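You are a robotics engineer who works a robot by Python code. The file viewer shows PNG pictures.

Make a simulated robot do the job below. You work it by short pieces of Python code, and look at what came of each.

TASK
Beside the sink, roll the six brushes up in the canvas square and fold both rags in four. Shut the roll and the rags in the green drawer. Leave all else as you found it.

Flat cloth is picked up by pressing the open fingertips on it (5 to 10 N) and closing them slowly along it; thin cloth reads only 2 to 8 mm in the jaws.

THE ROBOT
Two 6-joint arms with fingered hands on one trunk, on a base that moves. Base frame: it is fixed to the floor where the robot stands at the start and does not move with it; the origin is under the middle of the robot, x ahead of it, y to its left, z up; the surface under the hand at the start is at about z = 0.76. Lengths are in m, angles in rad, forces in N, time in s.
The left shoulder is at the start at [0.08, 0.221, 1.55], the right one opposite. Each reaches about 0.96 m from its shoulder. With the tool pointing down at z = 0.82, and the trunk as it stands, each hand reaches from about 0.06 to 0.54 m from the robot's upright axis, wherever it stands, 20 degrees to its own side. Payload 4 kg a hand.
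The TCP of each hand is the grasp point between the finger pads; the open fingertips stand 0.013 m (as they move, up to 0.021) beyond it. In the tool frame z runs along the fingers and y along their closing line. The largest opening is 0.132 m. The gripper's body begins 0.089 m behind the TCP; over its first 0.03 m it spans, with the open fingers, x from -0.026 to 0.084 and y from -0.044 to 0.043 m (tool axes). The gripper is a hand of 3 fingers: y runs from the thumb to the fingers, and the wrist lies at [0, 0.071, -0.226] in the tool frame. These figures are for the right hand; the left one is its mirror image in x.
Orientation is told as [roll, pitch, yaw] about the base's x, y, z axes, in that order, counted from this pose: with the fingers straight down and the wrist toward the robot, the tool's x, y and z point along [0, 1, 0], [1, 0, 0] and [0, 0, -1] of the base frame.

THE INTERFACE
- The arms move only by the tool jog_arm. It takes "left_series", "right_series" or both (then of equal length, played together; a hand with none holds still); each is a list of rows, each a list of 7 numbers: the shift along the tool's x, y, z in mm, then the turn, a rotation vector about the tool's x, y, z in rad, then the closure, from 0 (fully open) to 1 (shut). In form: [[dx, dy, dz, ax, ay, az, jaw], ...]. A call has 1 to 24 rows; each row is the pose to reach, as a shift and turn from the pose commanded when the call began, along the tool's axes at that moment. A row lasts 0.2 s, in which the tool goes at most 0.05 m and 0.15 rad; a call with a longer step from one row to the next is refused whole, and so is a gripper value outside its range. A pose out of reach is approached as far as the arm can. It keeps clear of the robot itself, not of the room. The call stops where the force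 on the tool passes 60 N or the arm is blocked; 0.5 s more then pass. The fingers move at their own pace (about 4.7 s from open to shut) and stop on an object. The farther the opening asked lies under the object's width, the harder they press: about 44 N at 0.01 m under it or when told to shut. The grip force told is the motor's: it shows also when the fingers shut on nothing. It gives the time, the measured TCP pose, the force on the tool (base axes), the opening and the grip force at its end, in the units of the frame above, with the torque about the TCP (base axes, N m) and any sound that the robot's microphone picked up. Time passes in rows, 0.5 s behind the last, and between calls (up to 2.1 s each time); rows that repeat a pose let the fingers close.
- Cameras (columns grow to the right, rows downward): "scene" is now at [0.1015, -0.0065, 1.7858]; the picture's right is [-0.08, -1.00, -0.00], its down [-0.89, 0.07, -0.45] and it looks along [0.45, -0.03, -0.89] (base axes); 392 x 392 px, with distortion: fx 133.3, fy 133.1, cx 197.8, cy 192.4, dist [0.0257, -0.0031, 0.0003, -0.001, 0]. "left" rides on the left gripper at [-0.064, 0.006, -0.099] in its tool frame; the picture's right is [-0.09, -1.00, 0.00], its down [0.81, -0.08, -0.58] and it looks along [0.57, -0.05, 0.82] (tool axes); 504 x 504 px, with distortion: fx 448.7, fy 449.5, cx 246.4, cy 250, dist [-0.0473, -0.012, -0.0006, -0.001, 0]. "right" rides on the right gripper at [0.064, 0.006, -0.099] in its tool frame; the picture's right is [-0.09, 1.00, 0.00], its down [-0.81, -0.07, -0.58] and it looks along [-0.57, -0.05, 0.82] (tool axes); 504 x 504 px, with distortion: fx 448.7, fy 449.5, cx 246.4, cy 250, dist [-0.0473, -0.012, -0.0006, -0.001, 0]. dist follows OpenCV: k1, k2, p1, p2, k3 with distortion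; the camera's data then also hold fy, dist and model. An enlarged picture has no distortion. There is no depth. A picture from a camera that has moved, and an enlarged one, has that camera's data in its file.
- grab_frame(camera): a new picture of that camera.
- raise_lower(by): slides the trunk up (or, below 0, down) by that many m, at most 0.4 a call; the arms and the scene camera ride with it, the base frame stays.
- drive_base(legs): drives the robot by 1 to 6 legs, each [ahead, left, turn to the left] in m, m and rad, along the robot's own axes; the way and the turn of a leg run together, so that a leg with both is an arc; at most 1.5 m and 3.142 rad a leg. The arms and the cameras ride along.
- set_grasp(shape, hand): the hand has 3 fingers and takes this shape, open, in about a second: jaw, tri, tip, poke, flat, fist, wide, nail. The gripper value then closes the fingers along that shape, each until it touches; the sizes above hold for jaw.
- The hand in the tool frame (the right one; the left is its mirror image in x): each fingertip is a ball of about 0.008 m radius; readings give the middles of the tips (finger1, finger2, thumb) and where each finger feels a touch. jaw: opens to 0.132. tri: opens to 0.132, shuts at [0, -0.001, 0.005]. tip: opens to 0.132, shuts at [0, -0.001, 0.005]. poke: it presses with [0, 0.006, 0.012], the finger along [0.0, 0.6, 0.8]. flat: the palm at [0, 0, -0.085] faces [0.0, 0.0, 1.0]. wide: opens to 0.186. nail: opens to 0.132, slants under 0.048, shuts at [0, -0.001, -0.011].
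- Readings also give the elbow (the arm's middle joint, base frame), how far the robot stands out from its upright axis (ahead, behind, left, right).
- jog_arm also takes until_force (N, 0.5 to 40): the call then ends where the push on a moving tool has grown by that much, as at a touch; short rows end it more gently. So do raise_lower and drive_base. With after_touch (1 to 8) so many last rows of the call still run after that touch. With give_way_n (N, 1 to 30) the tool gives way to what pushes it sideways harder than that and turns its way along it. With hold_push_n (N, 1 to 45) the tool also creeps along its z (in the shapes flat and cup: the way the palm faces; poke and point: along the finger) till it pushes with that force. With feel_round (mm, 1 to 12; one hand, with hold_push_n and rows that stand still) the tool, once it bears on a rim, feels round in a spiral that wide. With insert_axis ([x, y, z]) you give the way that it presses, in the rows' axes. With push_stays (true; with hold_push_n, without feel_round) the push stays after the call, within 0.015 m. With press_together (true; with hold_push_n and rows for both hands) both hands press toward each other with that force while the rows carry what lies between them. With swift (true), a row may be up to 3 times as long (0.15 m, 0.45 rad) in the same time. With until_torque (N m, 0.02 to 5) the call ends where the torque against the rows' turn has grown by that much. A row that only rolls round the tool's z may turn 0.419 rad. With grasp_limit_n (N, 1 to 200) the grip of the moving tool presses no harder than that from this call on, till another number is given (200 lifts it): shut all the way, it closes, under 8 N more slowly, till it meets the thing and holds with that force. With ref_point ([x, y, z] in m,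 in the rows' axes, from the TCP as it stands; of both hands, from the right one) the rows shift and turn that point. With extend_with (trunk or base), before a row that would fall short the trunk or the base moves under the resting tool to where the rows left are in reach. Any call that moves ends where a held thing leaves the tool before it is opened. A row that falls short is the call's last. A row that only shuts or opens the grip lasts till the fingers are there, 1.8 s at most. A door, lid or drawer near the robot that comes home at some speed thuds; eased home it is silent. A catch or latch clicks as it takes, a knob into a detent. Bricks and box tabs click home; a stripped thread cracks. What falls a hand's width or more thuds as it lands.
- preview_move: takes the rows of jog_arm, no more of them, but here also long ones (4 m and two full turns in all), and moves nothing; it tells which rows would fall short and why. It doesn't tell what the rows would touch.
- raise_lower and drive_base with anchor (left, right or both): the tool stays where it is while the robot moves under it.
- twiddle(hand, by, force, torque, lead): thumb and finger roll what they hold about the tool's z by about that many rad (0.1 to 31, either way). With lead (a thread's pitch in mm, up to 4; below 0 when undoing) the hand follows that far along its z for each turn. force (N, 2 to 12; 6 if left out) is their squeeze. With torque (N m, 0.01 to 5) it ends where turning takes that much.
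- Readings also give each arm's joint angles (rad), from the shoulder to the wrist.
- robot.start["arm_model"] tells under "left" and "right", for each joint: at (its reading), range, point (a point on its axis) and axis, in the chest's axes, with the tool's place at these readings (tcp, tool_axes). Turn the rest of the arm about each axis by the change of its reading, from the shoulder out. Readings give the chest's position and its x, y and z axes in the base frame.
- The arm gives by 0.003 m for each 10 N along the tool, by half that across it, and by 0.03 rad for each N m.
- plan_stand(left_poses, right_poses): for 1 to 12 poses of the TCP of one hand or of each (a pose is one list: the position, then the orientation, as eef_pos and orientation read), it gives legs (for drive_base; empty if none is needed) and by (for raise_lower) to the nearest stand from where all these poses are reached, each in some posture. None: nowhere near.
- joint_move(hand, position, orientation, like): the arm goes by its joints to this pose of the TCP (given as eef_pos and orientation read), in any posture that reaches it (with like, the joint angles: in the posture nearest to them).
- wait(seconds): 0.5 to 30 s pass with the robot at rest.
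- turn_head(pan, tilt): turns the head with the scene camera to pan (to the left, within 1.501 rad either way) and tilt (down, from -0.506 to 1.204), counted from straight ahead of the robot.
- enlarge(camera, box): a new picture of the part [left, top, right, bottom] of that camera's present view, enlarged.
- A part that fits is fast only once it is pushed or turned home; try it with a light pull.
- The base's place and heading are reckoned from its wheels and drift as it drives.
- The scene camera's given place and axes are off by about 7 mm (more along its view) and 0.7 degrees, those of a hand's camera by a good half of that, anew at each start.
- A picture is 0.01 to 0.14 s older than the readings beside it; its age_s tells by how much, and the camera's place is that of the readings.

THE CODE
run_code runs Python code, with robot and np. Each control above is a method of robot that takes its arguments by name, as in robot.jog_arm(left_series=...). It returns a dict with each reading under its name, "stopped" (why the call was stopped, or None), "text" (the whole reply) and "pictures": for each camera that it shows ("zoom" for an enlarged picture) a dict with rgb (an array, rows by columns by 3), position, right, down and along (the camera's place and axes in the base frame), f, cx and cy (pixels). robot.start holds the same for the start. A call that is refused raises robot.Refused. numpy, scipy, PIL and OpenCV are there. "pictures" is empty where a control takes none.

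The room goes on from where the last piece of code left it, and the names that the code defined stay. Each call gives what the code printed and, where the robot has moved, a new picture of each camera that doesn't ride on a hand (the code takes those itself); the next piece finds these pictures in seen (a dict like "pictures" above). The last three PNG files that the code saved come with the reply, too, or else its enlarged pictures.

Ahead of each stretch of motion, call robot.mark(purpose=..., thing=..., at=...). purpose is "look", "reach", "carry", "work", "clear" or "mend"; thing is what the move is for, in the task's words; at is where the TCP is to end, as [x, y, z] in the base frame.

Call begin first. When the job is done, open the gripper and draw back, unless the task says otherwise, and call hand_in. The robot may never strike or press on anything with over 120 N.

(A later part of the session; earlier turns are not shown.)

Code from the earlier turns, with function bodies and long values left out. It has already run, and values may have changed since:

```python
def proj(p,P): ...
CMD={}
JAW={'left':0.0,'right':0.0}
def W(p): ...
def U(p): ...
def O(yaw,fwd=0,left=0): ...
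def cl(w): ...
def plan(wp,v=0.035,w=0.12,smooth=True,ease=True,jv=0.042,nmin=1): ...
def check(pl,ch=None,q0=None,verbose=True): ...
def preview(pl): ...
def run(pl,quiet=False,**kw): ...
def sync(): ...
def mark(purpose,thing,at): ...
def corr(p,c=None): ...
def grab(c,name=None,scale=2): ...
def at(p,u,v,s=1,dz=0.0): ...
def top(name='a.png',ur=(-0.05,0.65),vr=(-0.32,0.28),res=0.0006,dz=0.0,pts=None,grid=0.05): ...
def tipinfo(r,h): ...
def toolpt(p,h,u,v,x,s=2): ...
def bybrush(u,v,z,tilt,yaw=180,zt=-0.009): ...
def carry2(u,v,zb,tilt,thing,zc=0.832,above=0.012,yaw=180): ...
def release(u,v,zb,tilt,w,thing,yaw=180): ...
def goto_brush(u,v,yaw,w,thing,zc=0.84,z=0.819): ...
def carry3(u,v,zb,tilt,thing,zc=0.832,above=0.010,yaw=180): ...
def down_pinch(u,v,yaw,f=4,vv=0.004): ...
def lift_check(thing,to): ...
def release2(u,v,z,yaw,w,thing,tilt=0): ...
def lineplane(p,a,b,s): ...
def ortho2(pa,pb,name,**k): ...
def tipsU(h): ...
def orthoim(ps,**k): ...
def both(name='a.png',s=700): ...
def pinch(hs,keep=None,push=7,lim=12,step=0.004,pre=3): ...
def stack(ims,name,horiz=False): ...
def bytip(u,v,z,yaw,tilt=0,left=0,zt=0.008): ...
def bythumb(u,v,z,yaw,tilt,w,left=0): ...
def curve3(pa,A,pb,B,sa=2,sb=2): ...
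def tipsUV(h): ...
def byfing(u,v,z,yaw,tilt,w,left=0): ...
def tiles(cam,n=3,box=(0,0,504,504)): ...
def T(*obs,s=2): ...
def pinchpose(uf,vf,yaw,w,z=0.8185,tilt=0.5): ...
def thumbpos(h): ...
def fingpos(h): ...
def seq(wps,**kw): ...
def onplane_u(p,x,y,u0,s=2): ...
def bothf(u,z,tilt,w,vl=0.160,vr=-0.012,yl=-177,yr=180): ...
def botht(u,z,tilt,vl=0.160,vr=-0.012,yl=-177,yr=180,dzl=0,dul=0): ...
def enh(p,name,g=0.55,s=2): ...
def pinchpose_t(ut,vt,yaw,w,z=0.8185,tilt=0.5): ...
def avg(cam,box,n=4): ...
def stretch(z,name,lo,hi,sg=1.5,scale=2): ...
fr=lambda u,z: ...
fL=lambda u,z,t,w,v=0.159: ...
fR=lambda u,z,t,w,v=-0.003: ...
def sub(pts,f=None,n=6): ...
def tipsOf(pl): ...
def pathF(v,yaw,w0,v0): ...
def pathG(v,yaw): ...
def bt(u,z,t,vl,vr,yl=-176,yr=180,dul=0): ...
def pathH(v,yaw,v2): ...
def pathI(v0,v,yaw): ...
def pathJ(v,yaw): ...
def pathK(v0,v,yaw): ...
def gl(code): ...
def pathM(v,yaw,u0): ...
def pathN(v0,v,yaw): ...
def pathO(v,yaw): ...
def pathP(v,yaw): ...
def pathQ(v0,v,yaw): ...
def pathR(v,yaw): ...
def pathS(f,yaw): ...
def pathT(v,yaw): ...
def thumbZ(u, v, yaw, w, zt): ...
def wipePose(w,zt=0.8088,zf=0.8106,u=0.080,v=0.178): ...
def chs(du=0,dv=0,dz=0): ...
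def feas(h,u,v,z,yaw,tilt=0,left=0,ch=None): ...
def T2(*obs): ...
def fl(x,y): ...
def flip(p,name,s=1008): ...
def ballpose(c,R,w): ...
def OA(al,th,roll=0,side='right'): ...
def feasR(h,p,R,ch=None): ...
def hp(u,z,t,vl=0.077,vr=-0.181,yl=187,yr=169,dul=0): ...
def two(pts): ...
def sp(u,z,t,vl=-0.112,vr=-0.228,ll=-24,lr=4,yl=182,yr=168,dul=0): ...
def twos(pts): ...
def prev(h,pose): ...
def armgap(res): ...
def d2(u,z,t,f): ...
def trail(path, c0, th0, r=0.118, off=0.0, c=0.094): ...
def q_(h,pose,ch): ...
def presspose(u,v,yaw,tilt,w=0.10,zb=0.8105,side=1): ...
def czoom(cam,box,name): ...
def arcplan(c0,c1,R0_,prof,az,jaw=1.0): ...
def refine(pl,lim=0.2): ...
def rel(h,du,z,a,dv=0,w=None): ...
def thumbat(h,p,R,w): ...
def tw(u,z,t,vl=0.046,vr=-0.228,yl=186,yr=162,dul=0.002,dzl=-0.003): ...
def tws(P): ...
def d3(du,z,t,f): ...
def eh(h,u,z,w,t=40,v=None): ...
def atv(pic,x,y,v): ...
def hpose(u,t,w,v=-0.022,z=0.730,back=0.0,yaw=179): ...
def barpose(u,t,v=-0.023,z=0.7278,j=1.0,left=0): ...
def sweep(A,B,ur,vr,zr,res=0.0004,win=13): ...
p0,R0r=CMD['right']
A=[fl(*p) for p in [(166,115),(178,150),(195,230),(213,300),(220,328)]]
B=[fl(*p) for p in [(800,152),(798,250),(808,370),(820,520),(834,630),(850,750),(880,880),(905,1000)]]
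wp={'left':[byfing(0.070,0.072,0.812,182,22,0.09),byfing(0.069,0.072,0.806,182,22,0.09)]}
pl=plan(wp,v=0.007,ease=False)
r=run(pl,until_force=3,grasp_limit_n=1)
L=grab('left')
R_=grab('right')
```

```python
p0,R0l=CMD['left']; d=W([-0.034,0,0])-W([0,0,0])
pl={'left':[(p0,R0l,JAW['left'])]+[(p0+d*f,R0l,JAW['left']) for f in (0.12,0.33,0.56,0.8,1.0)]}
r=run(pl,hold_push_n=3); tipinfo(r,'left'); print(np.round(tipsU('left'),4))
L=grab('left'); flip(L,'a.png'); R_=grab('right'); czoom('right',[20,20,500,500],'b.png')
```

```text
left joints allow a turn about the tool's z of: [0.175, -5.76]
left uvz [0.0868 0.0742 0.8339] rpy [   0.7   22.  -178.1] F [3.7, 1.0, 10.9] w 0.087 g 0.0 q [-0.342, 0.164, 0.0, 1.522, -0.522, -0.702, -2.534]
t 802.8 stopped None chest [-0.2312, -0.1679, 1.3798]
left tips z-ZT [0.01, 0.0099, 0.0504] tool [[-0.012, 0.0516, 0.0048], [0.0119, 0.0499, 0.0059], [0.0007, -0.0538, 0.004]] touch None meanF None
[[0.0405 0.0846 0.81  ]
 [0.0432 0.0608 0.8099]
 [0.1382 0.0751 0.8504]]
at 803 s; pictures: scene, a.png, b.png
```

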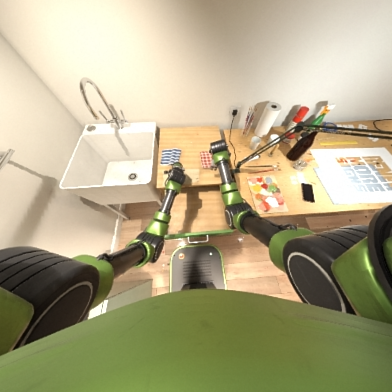

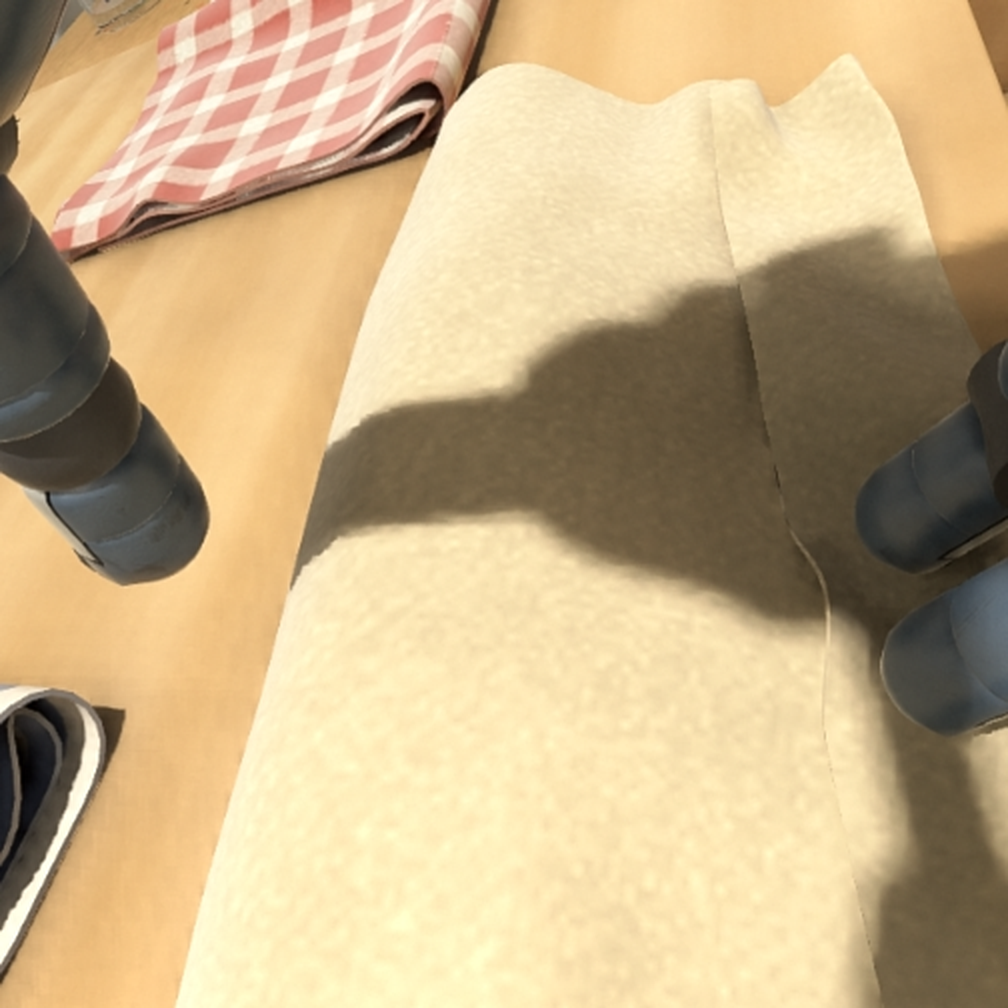

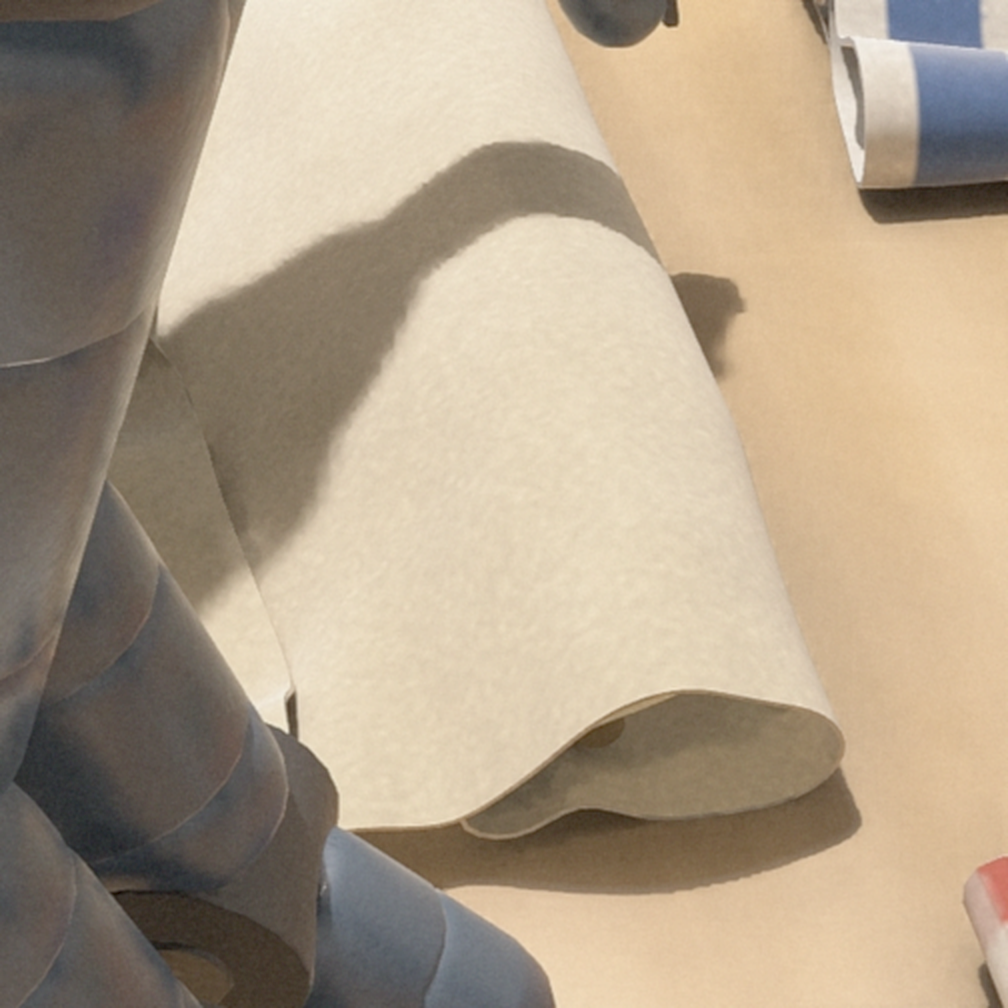

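```python
sync(); p0,R0l=CMD['left']; CMD['left']=(p0+R0l[:,2]*0.003,R0l)
VROLL=0.071
wp={'left':[byfing(0.046,VROLL,0.826,182.5,18,0.084),byfing(0.066,VROLL,0.829,183,7,0.074),ballpose([0.1115,VROLL,0.819],O(183,0,0),0.068),ballpose([0.1115,VROLL,0.8105],O(183,0,0),0.066)]}
pl=refine(plan(wp,v=0.018,w=0.09)); check(pl); print(preview(pl)['text'][:100])
mark('reach','canvas roll',wp['left'][-1][0])
r=run(pl,grasp_limit_n=18); tipinfo(r,'left'); print(np.round(tipsU('left'),4))
L=grab('left'); flip(L,'a.png'); R_=grab('right'); czoom('right',[20,20,500,500],'b.png')
```

```text
left 7 rows; maxerr 0.0001 bad [] maxdq 0.10 minmargin 0.28 qend [-0.28  0.47  0.    1.15 -0.27 -0.97 -2.72] elbow zmin 1.02
every row is in reach
left fingertips at the last pose, as now bent (base frame): [[0.37, -0.016, 0.807], [0.374, -0.04, 0.807], [0.478, -0.009, 0.808]]
every row is in reach
left fingertips at the last pose, as now bent (base frame): [[0.37, -0.016, 0.
left joints allow a turn about the tool's z of: [0.175, -1.571]
left uvz [0.109  0.0708 0.8153] rpy [ 0.000e+00  1.000e-01 -1.771e+02] F [2.2, 1.3, 4.8] w 0.0646 g 0.1 q [-0.286, 0.447, 0.0, 1.189, -0.265, -0.979, -2.723]
t 805.5 stopped None chest [-0.2307, -0.1678, 1.3798]
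left tips z-ZT [0.0109, 0.0099, 0.0114] tool [[-0.0118, 0.0386, 0.0043], [0.012, 0.0399, 0.0053], [-0.0001, -0.0414, 0.004]] touch None meanF None
[[0.0699 0.0806 0.8109]
 [0.0698 0.0568 0.8099]
 [0.1503 0.073  0.8114]]
at 805 s; pictures: scene, a.png, b.png
```

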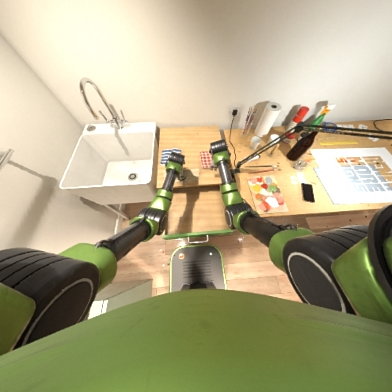

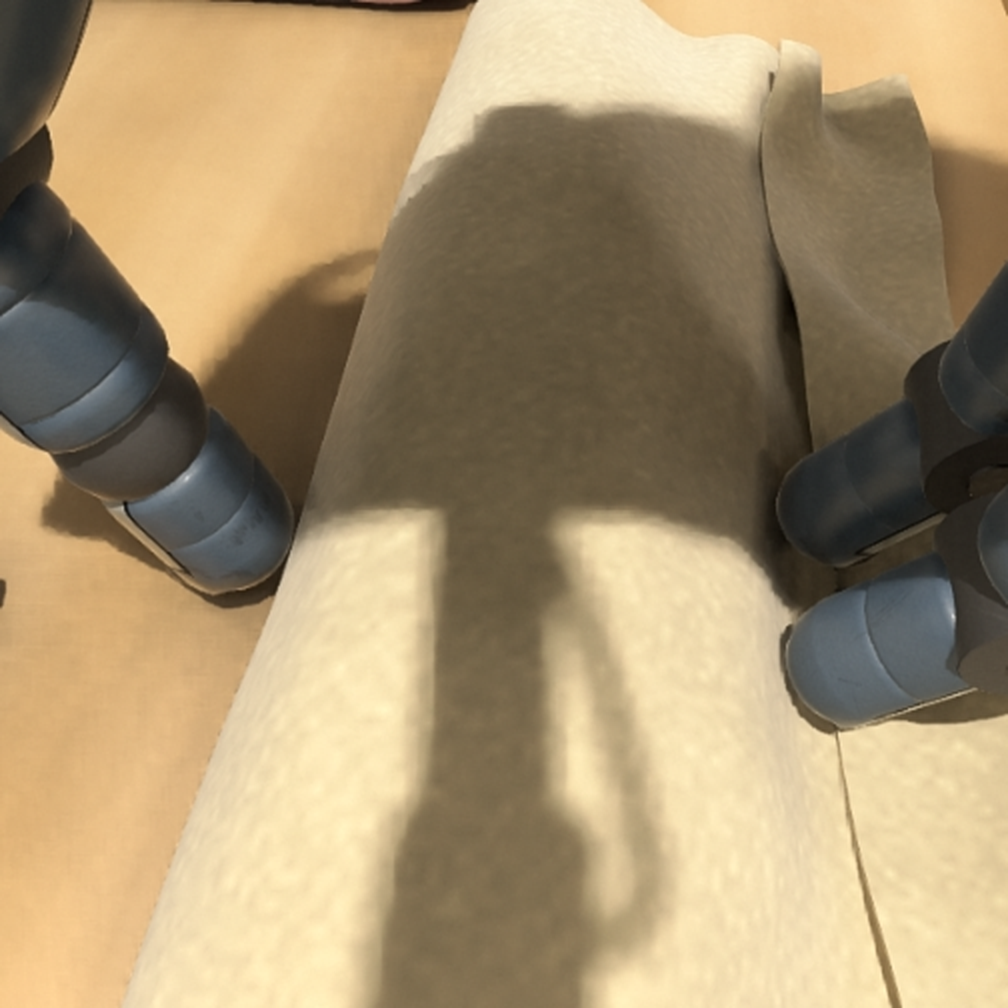

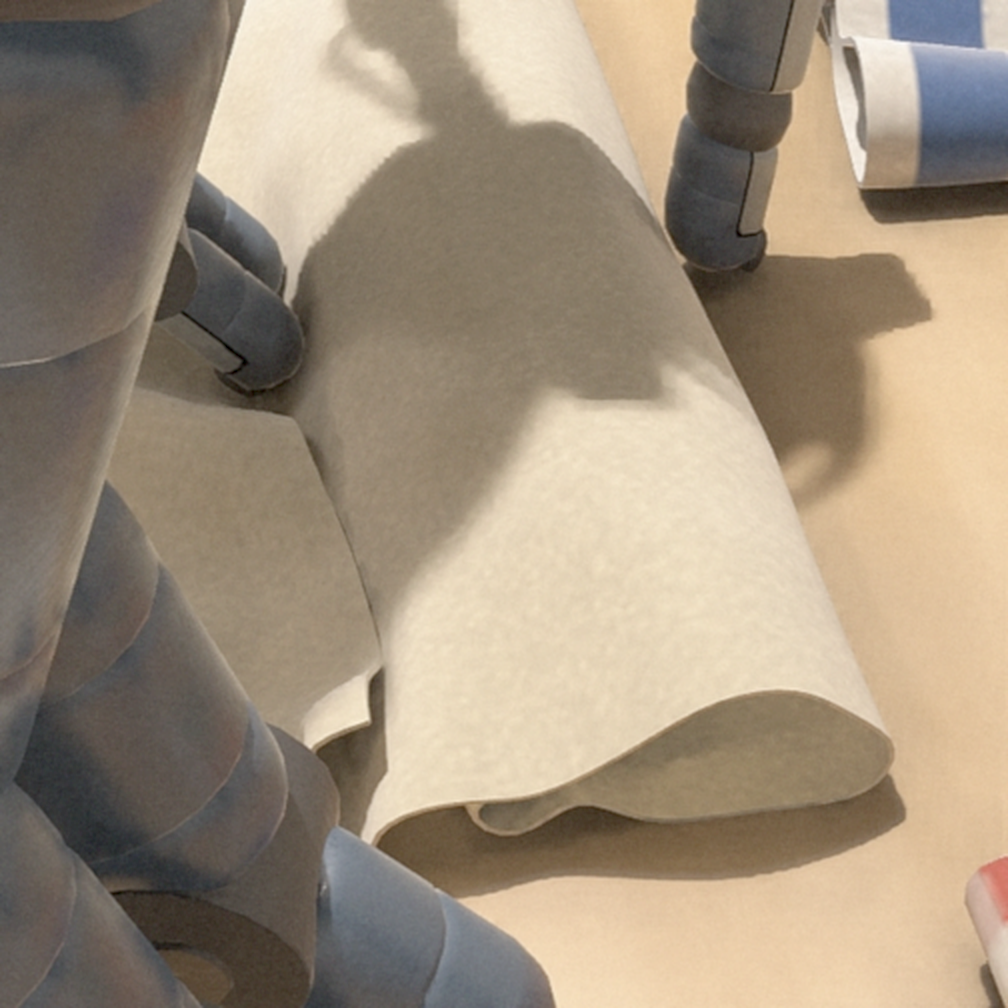

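```python
print(at(L,*fl(840,737),2,0.004),at(L,*fl(838,575),2,0.004),at(L,*fl(810,440),2,0.006),at(L,*fl(275,600),2,0.012))
Rr=O(183,0,0)
pl={'left':[ballpose([0.111,VROLL,0.8155],Rr,0.066),ballpose([0.112,VROLL,0.8165],Rr,0.061),ballpose([0.114,VROLL,0.816],Rr,0.056),ballpose([0.115,VROLL,0.813],Rr,0.051),ballpose([0.115,VROLL,0.8115],Rr,0.047)]}
mark('reach','canvas roll',pl['left'][-1][0])
r=run(pl,grasp_limit_n=18); tipinfo(r,'left'); print(np.round(tipsU('left'),4))
L=grab('left'); flip(L,'a.png'); R_=grab('right'); czoom('right',[20,20,500,500],'b.png')
```

```text
[0.06762779 0.0870771  0.804     ] [0.06676455 0.06308834 0.804     ] [0.07042529 0.04066997 0.806     ] [0.14104465 0.08253637 0.812     ]
left joints allow a turn about the tool's z of: [0.175, -1.571]
left uvz [0.1126 0.0705 0.8211] rpy [ 1.000e-01  7.000e-01 -1.771e+02] F [-3.3, 0.3, 14.7] w 0.0477 g 4.7 q [-0.284, 0.454, 0.0, 1.189, -0.267, -0.977, -2.724]
t 807.0 stopped None chest [-0.2324, -0.1682, 1.3799]
left tips z-ZT [0.0156, 0.0156, 0.0181] tool [[-0.0122, 0.0339, 0.0051], [0.0129, 0.0331, 0.0051], [-0.0004, -0.0291, 0.0033]] touch [None, None, [0.0004, -0.0247, 0.0074]] meanF None
[[0.0782 0.081  0.8156]
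 [0.0803 0.056  0.8156]
 [0.1417 0.0724 0.8181]]
at 808 s; pictures: scene, a.png, b.png
```

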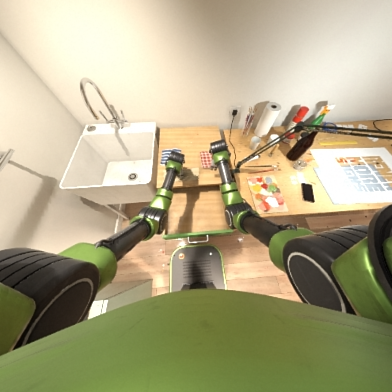

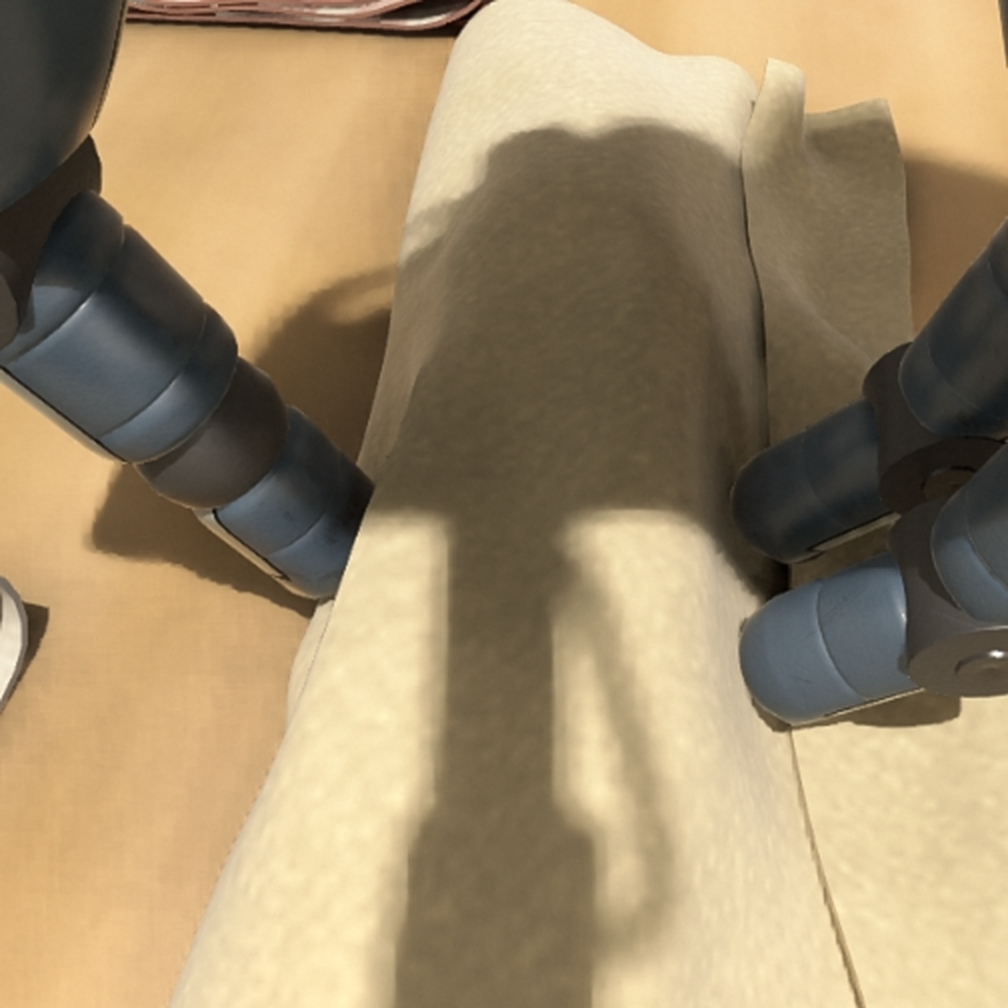

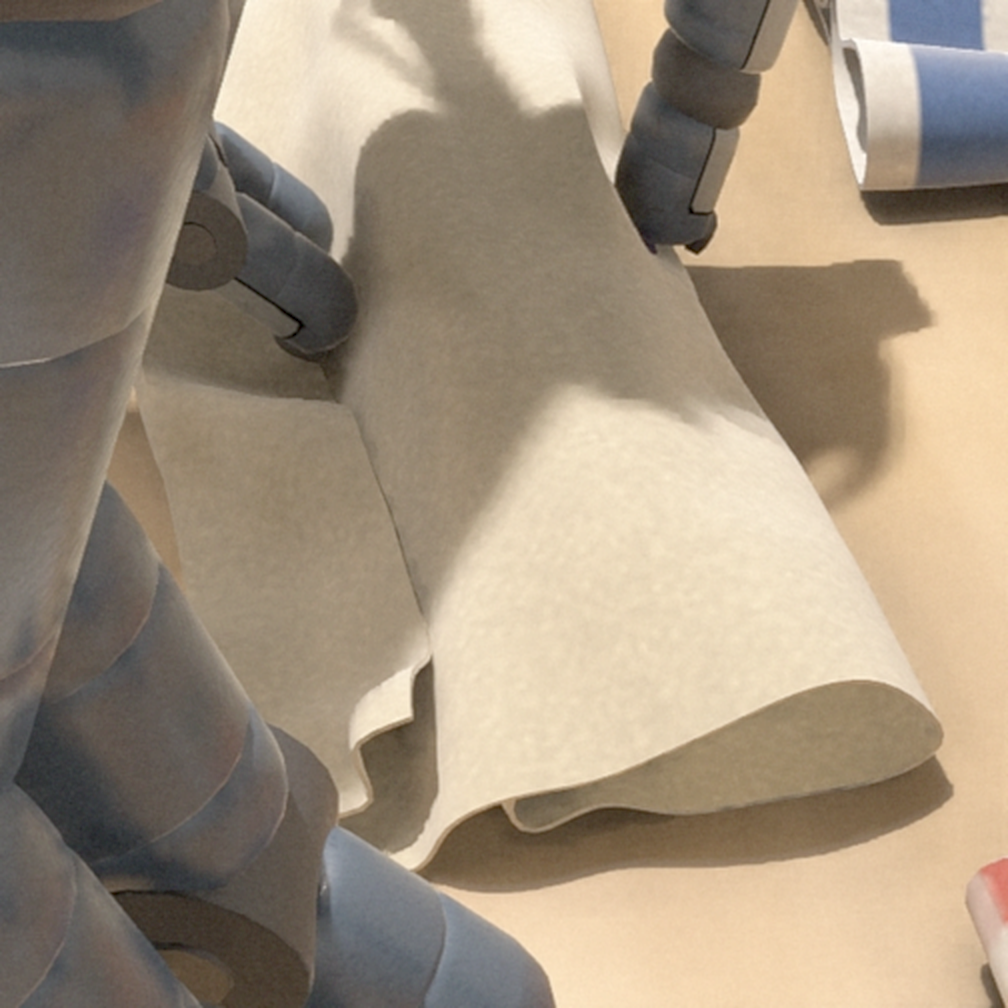

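```python
for dz in (0.003,0.007): print(at(L,*fl(791,735),2,dz).round(4),at(L,*fl(787,575),2,dz).round(4),at(L,*fl(768,440),2,dz).round(4),at(L,*fl(812,830),2,dz).round(4))
czoom('left',[660,480,960,780],'a.png'); czoom('left',[200,440,500,740],'c.png'); print(U(CMD['left'][0]))
```

```text
[0.076  0.0847 0.803 ] [0.0762 0.0597 0.803 ] [0.0788 0.0341 0.803 ] [0.0736 0.097  0.803 ]
[0.077  0.0863 0.807 ] [0.0771 0.0623 0.807 ] [0.0796 0.0375 0.807 ] [0.0746 0.0982 0.807 ]
[0.115 0.071 0.816]
at 808 s; pictures: a.png, c.png
```

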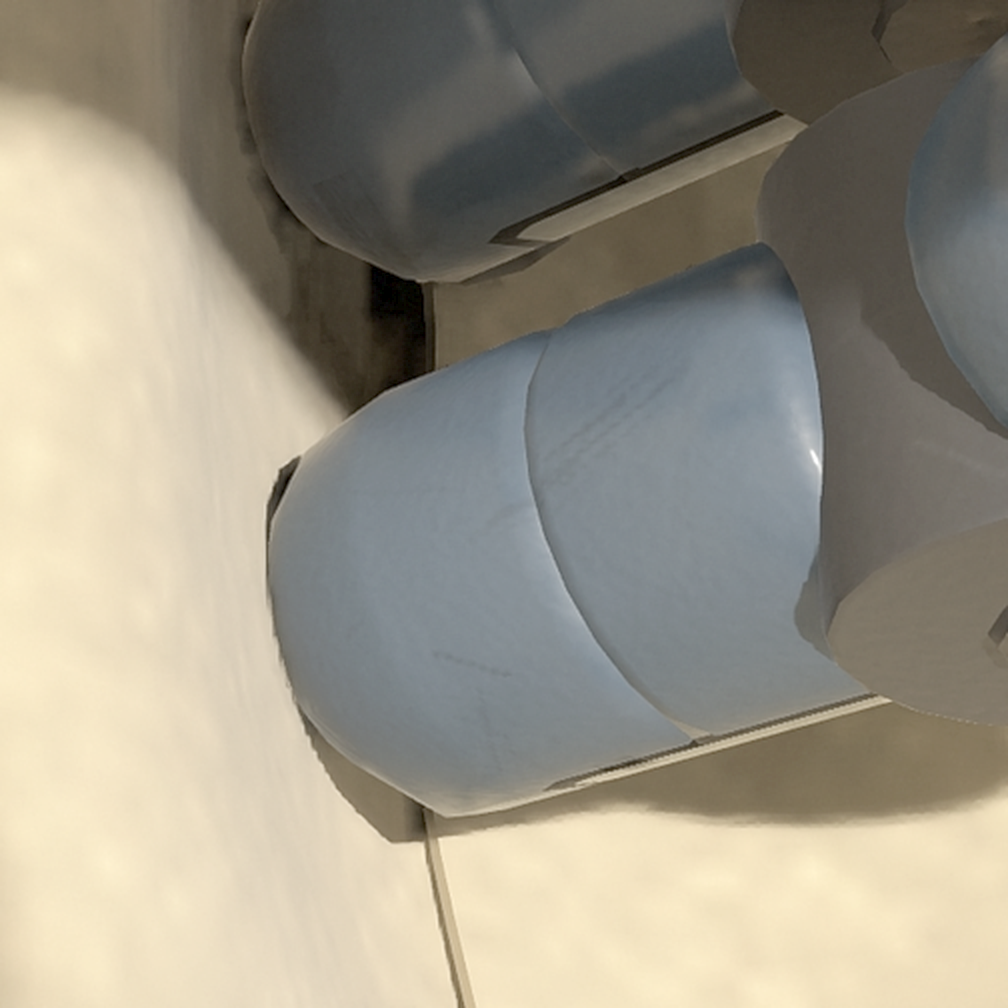

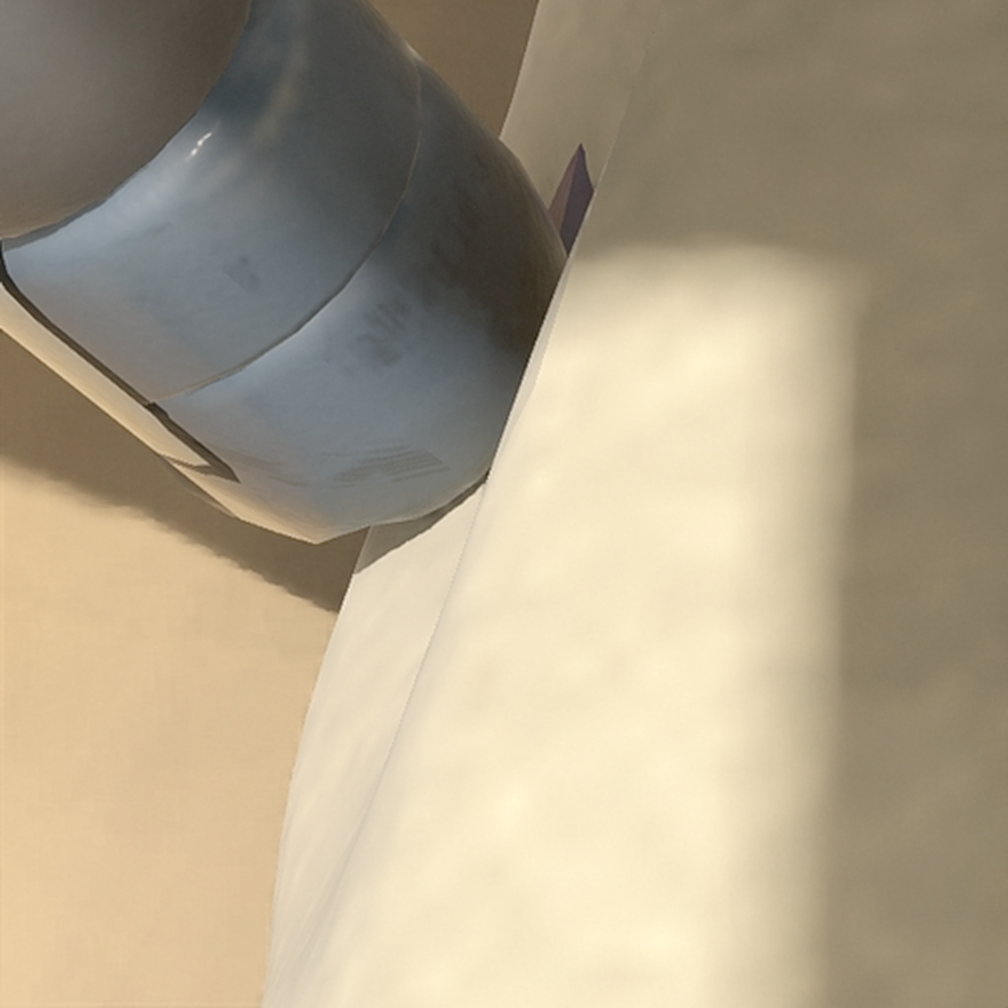

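```python
pl={'left':[ballpose([0.113,VROLL,0.8195],Rr,0.049),ballpose([0.1165,VROLL,0.8195],Rr,0.055),ballpose([0.1195,VROLL,0.818],Rr,0.061),ballpose([0.121,VROLL,0.8145],Rr,0.063),ballpose([0.121,VROLL,0.8112],Rr,0.063)]}
mark('mend','canvas roll',pl['left'][-1][0])
r=run(pl,grasp_limit_n=18); tipinfo(r,'left'); print(np.round(tipsU('left'),4))
L=grab('left'); flip(L,'a.png'); R_=grab('right'); czoom('right',[20,20,500,500],'b.png'); czoom('left',[160,400,500,740],'c.png')
```

```text
left joints allow a turn about the tool's z of: [0.175, -1.396]
left uvz [0.1184 0.0707 0.8158] rpy [ 0.000e+00  1.000e-01 -1.771e+02] F [-1.2, -0.3, 6.1] w 0.064 g 0.0 q [-0.281, 0.476, 0.0, 1.143, -0.265, -0.962, -2.724]
t 810.0 stopped None chest [-0.2308, -0.1679, 1.3798]
left tips z-ZT [0.0107, 0.0114, 0.0125] tool [[-0.0117, 0.0404, 0.005], [0.0122, 0.0396, 0.0043], [-0.0003, -0.0413, 0.0034]] touch None meanF None
[[0.0774 0.0804 0.8107]
 [0.0794 0.0565 0.8114]
 [0.1596 0.0731 0.8125]]
at 810 s; pictures: scene, a.png, b.png, c.png
```

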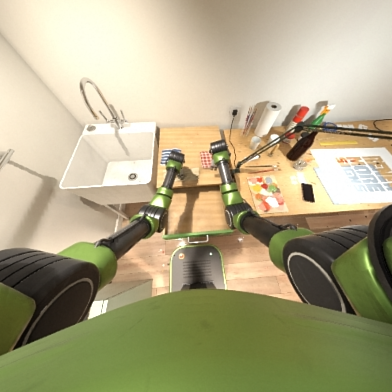

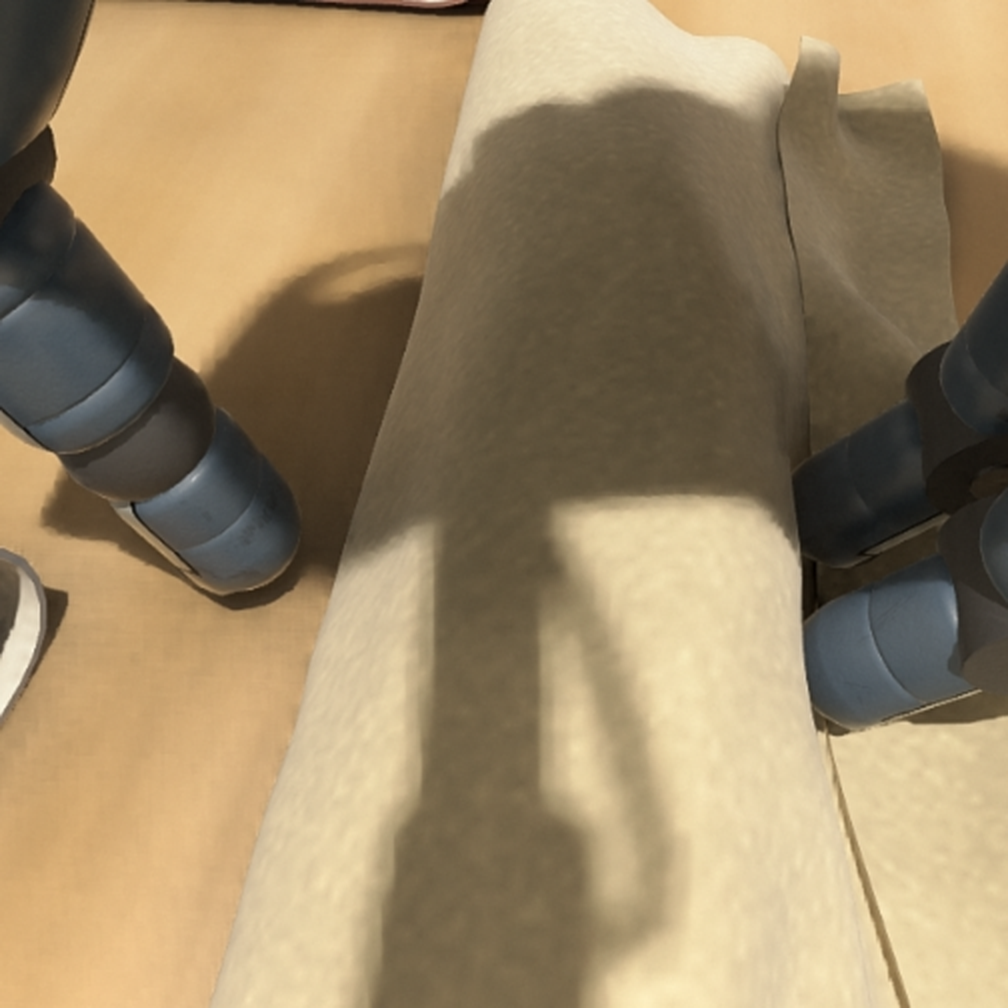

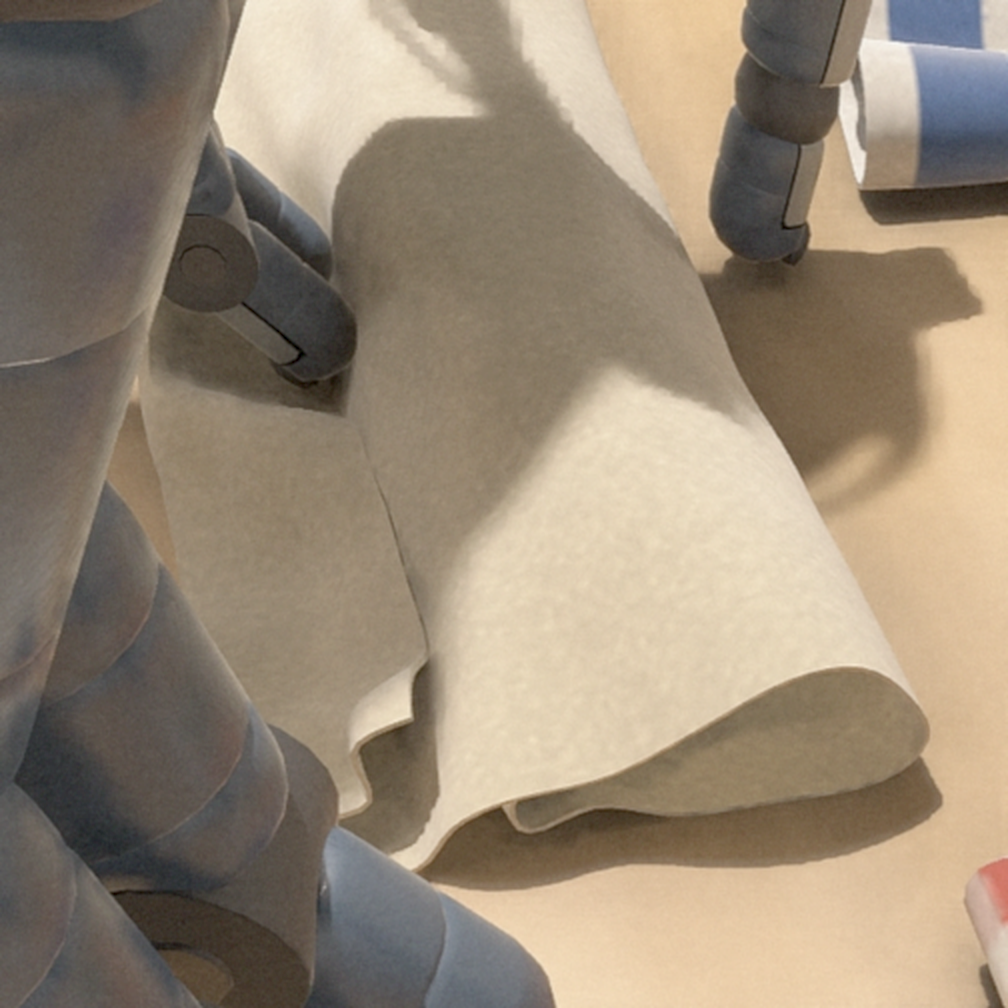

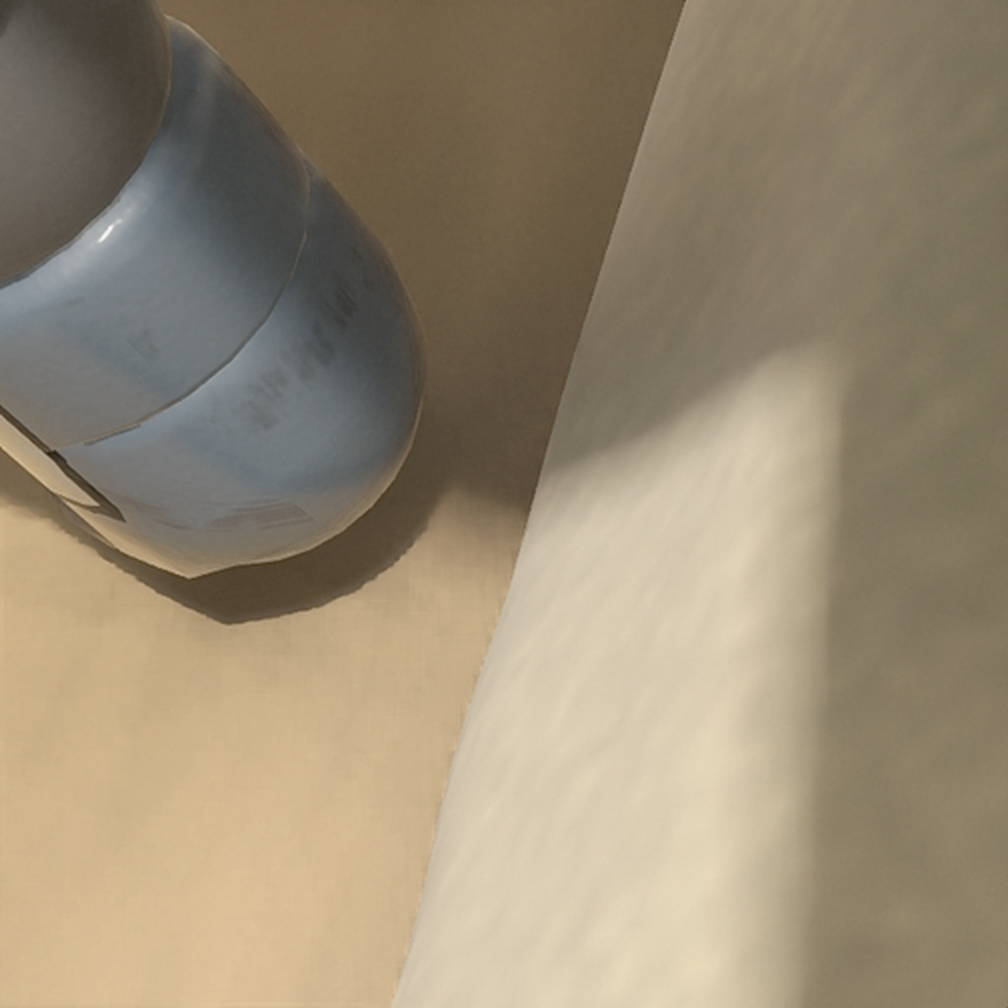

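```python
Rg=O(183,-2,0)
ws=[0.059,0.0535,0.048,0.0425,0.037,0.0315]
pl={'left':[ballpose([0.121-0.001*i,VROLL,0.8108],Rg,w) for i,w in enumerate(ws)]}
pl['left']+=[ballpose([0.116,VROLL,0.8108],Rg,0.0)]*3
mark('reach','canvas roll',pl['left'][-1][0])
r=run(pl,grasp_limit_n=16); tipinfo(r,'left'); print(np.round(tipsU('left'),4))
L=grab('left'); flip(L,'a.png'); R_=grab('right'); czoom('right',[20,20,500,500],'b.png'); zs=top('c.png',ur=(-0.02,0.25),vr=(-0.12,0.26),res=0.0004,dz=0.01)
```

```text
left joints allow a turn about the tool's z of: [0.175, -1.396]
left uvz [0.115  0.0711 0.8154] rpy [   0.2   -1.5 -177.1] F [1.6, 1.6, 4.4] w 0.0528 g 16.0 q [-0.278, 0.483, 0.0, 1.138, -0.246, -0.988, -2.737]
t 812.3 stopped None chest [-0.2302, -0.1677, 1.3797]
left tips z-ZT [0.0113, 0.0107, 0.0094] tool [[-0.0118, 0.0336, 0.0049], [0.0117, 0.0341, 0.0056], [0.0001, -0.0333, 0.0051]] touch [None, None, [-0.0005, -0.0294, 0.006]] meanF [1.59, 1.15, 4.31]
[[0.0807 0.0811 0.8113]
 [0.0814 0.0576 0.8107]
 [0.1481 0.0726 0.8094]]
at 812 s; pictures: scene, a.png, b.png, c.png
```

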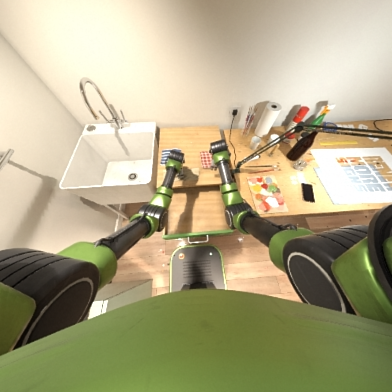

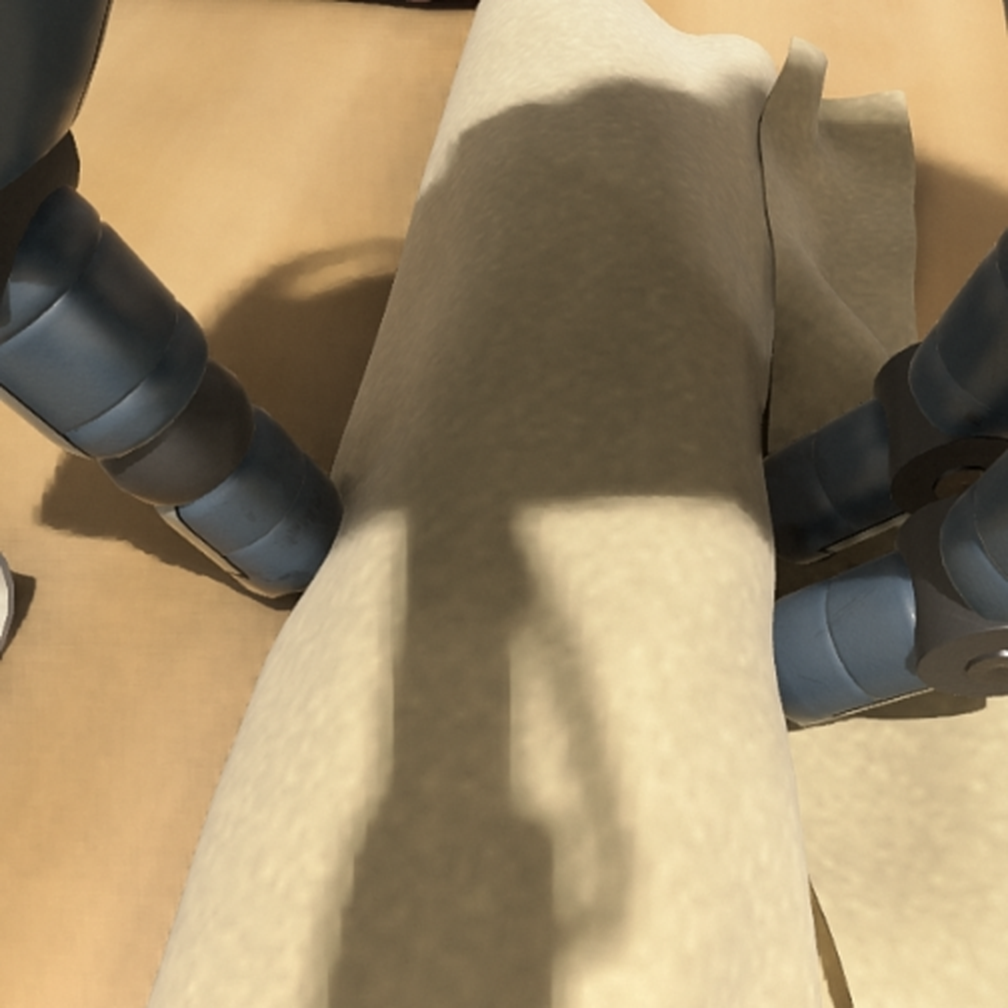

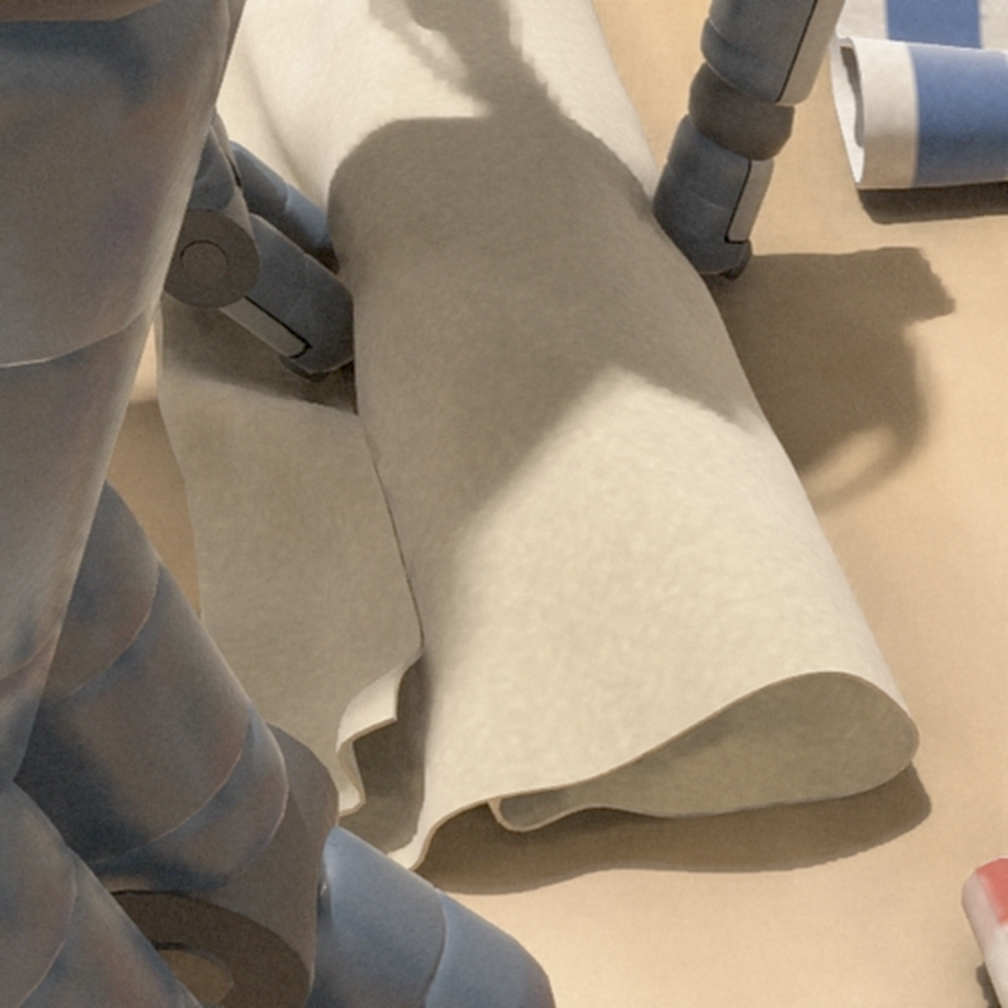

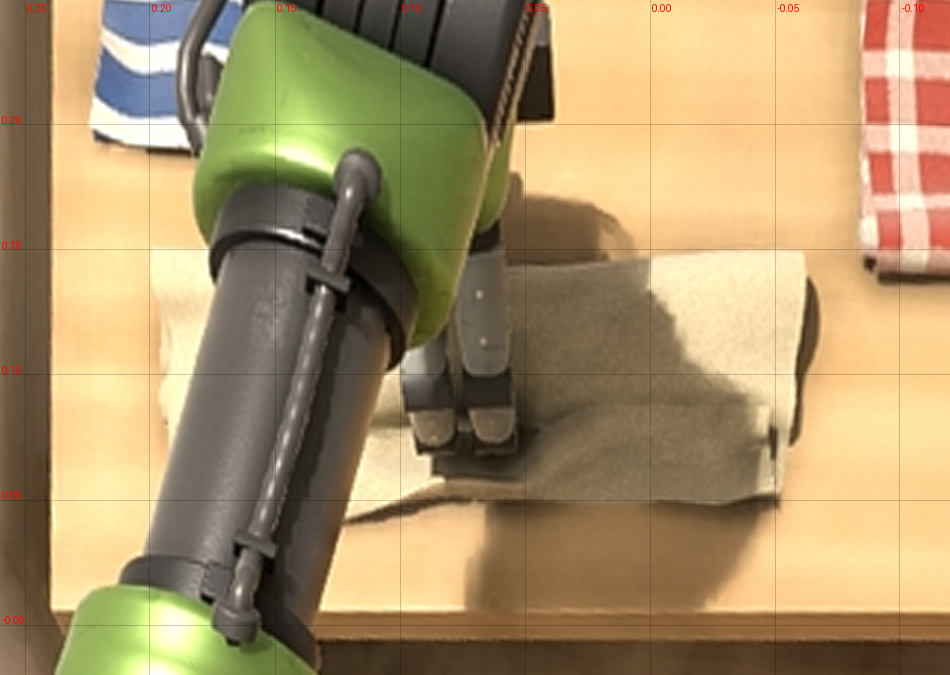

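```python
pl={'left':[ballpose([0.116,VROLL,z],Rg,0.0) for z in (0.8125,0.8145,0.816,0.816,0.816,0.816)]}
mark('carry','canvas roll',pl['left'][-1][0])
r=run(pl,grasp_limit_n=20); tipinfo(r,'left'); print(np.round(tipsU('left'),4))
L=grab('left'); flip(L,'a.png'); R_=grab('right'); czoom('right',[20,20,500,500],'b.png')
```

```text
left joints allow a turn about the tool's z of: [0.175, -1.396]
left uvz [0.1142 0.0708 0.8224] rpy [   0.2   -2.  -177.1] F [-0.5, 0.8, 8.7] w 0.047 g 5.1 q [-0.276, 0.487, 0.0, 1.152, -0.237, -1.014, -2.745]
t 814.0 stopped None chest [-0.2311, -0.168, 1.3797]
left tips z-ZT [0.0182, 0.0186, 0.0185] tool [[-0.0125, 0.0314, 0.0053], [0.0113, 0.0317, 0.0049], [0.0002, -0.0319, 0.0028]] touch [[-0.012, 0.0259, 0.0088], [0.0117, 0.0262, 0.0093], [0.0003, -0.0241, 0.0058]] meanF [0.54, 0.86, 7.39]
[[0.0821 0.0817 0.8182]
 [0.083  0.0579 0.8186]
 [0.146  0.0722 0.8185]]
at 814 s; pictures: scene, a.png, b.png
```

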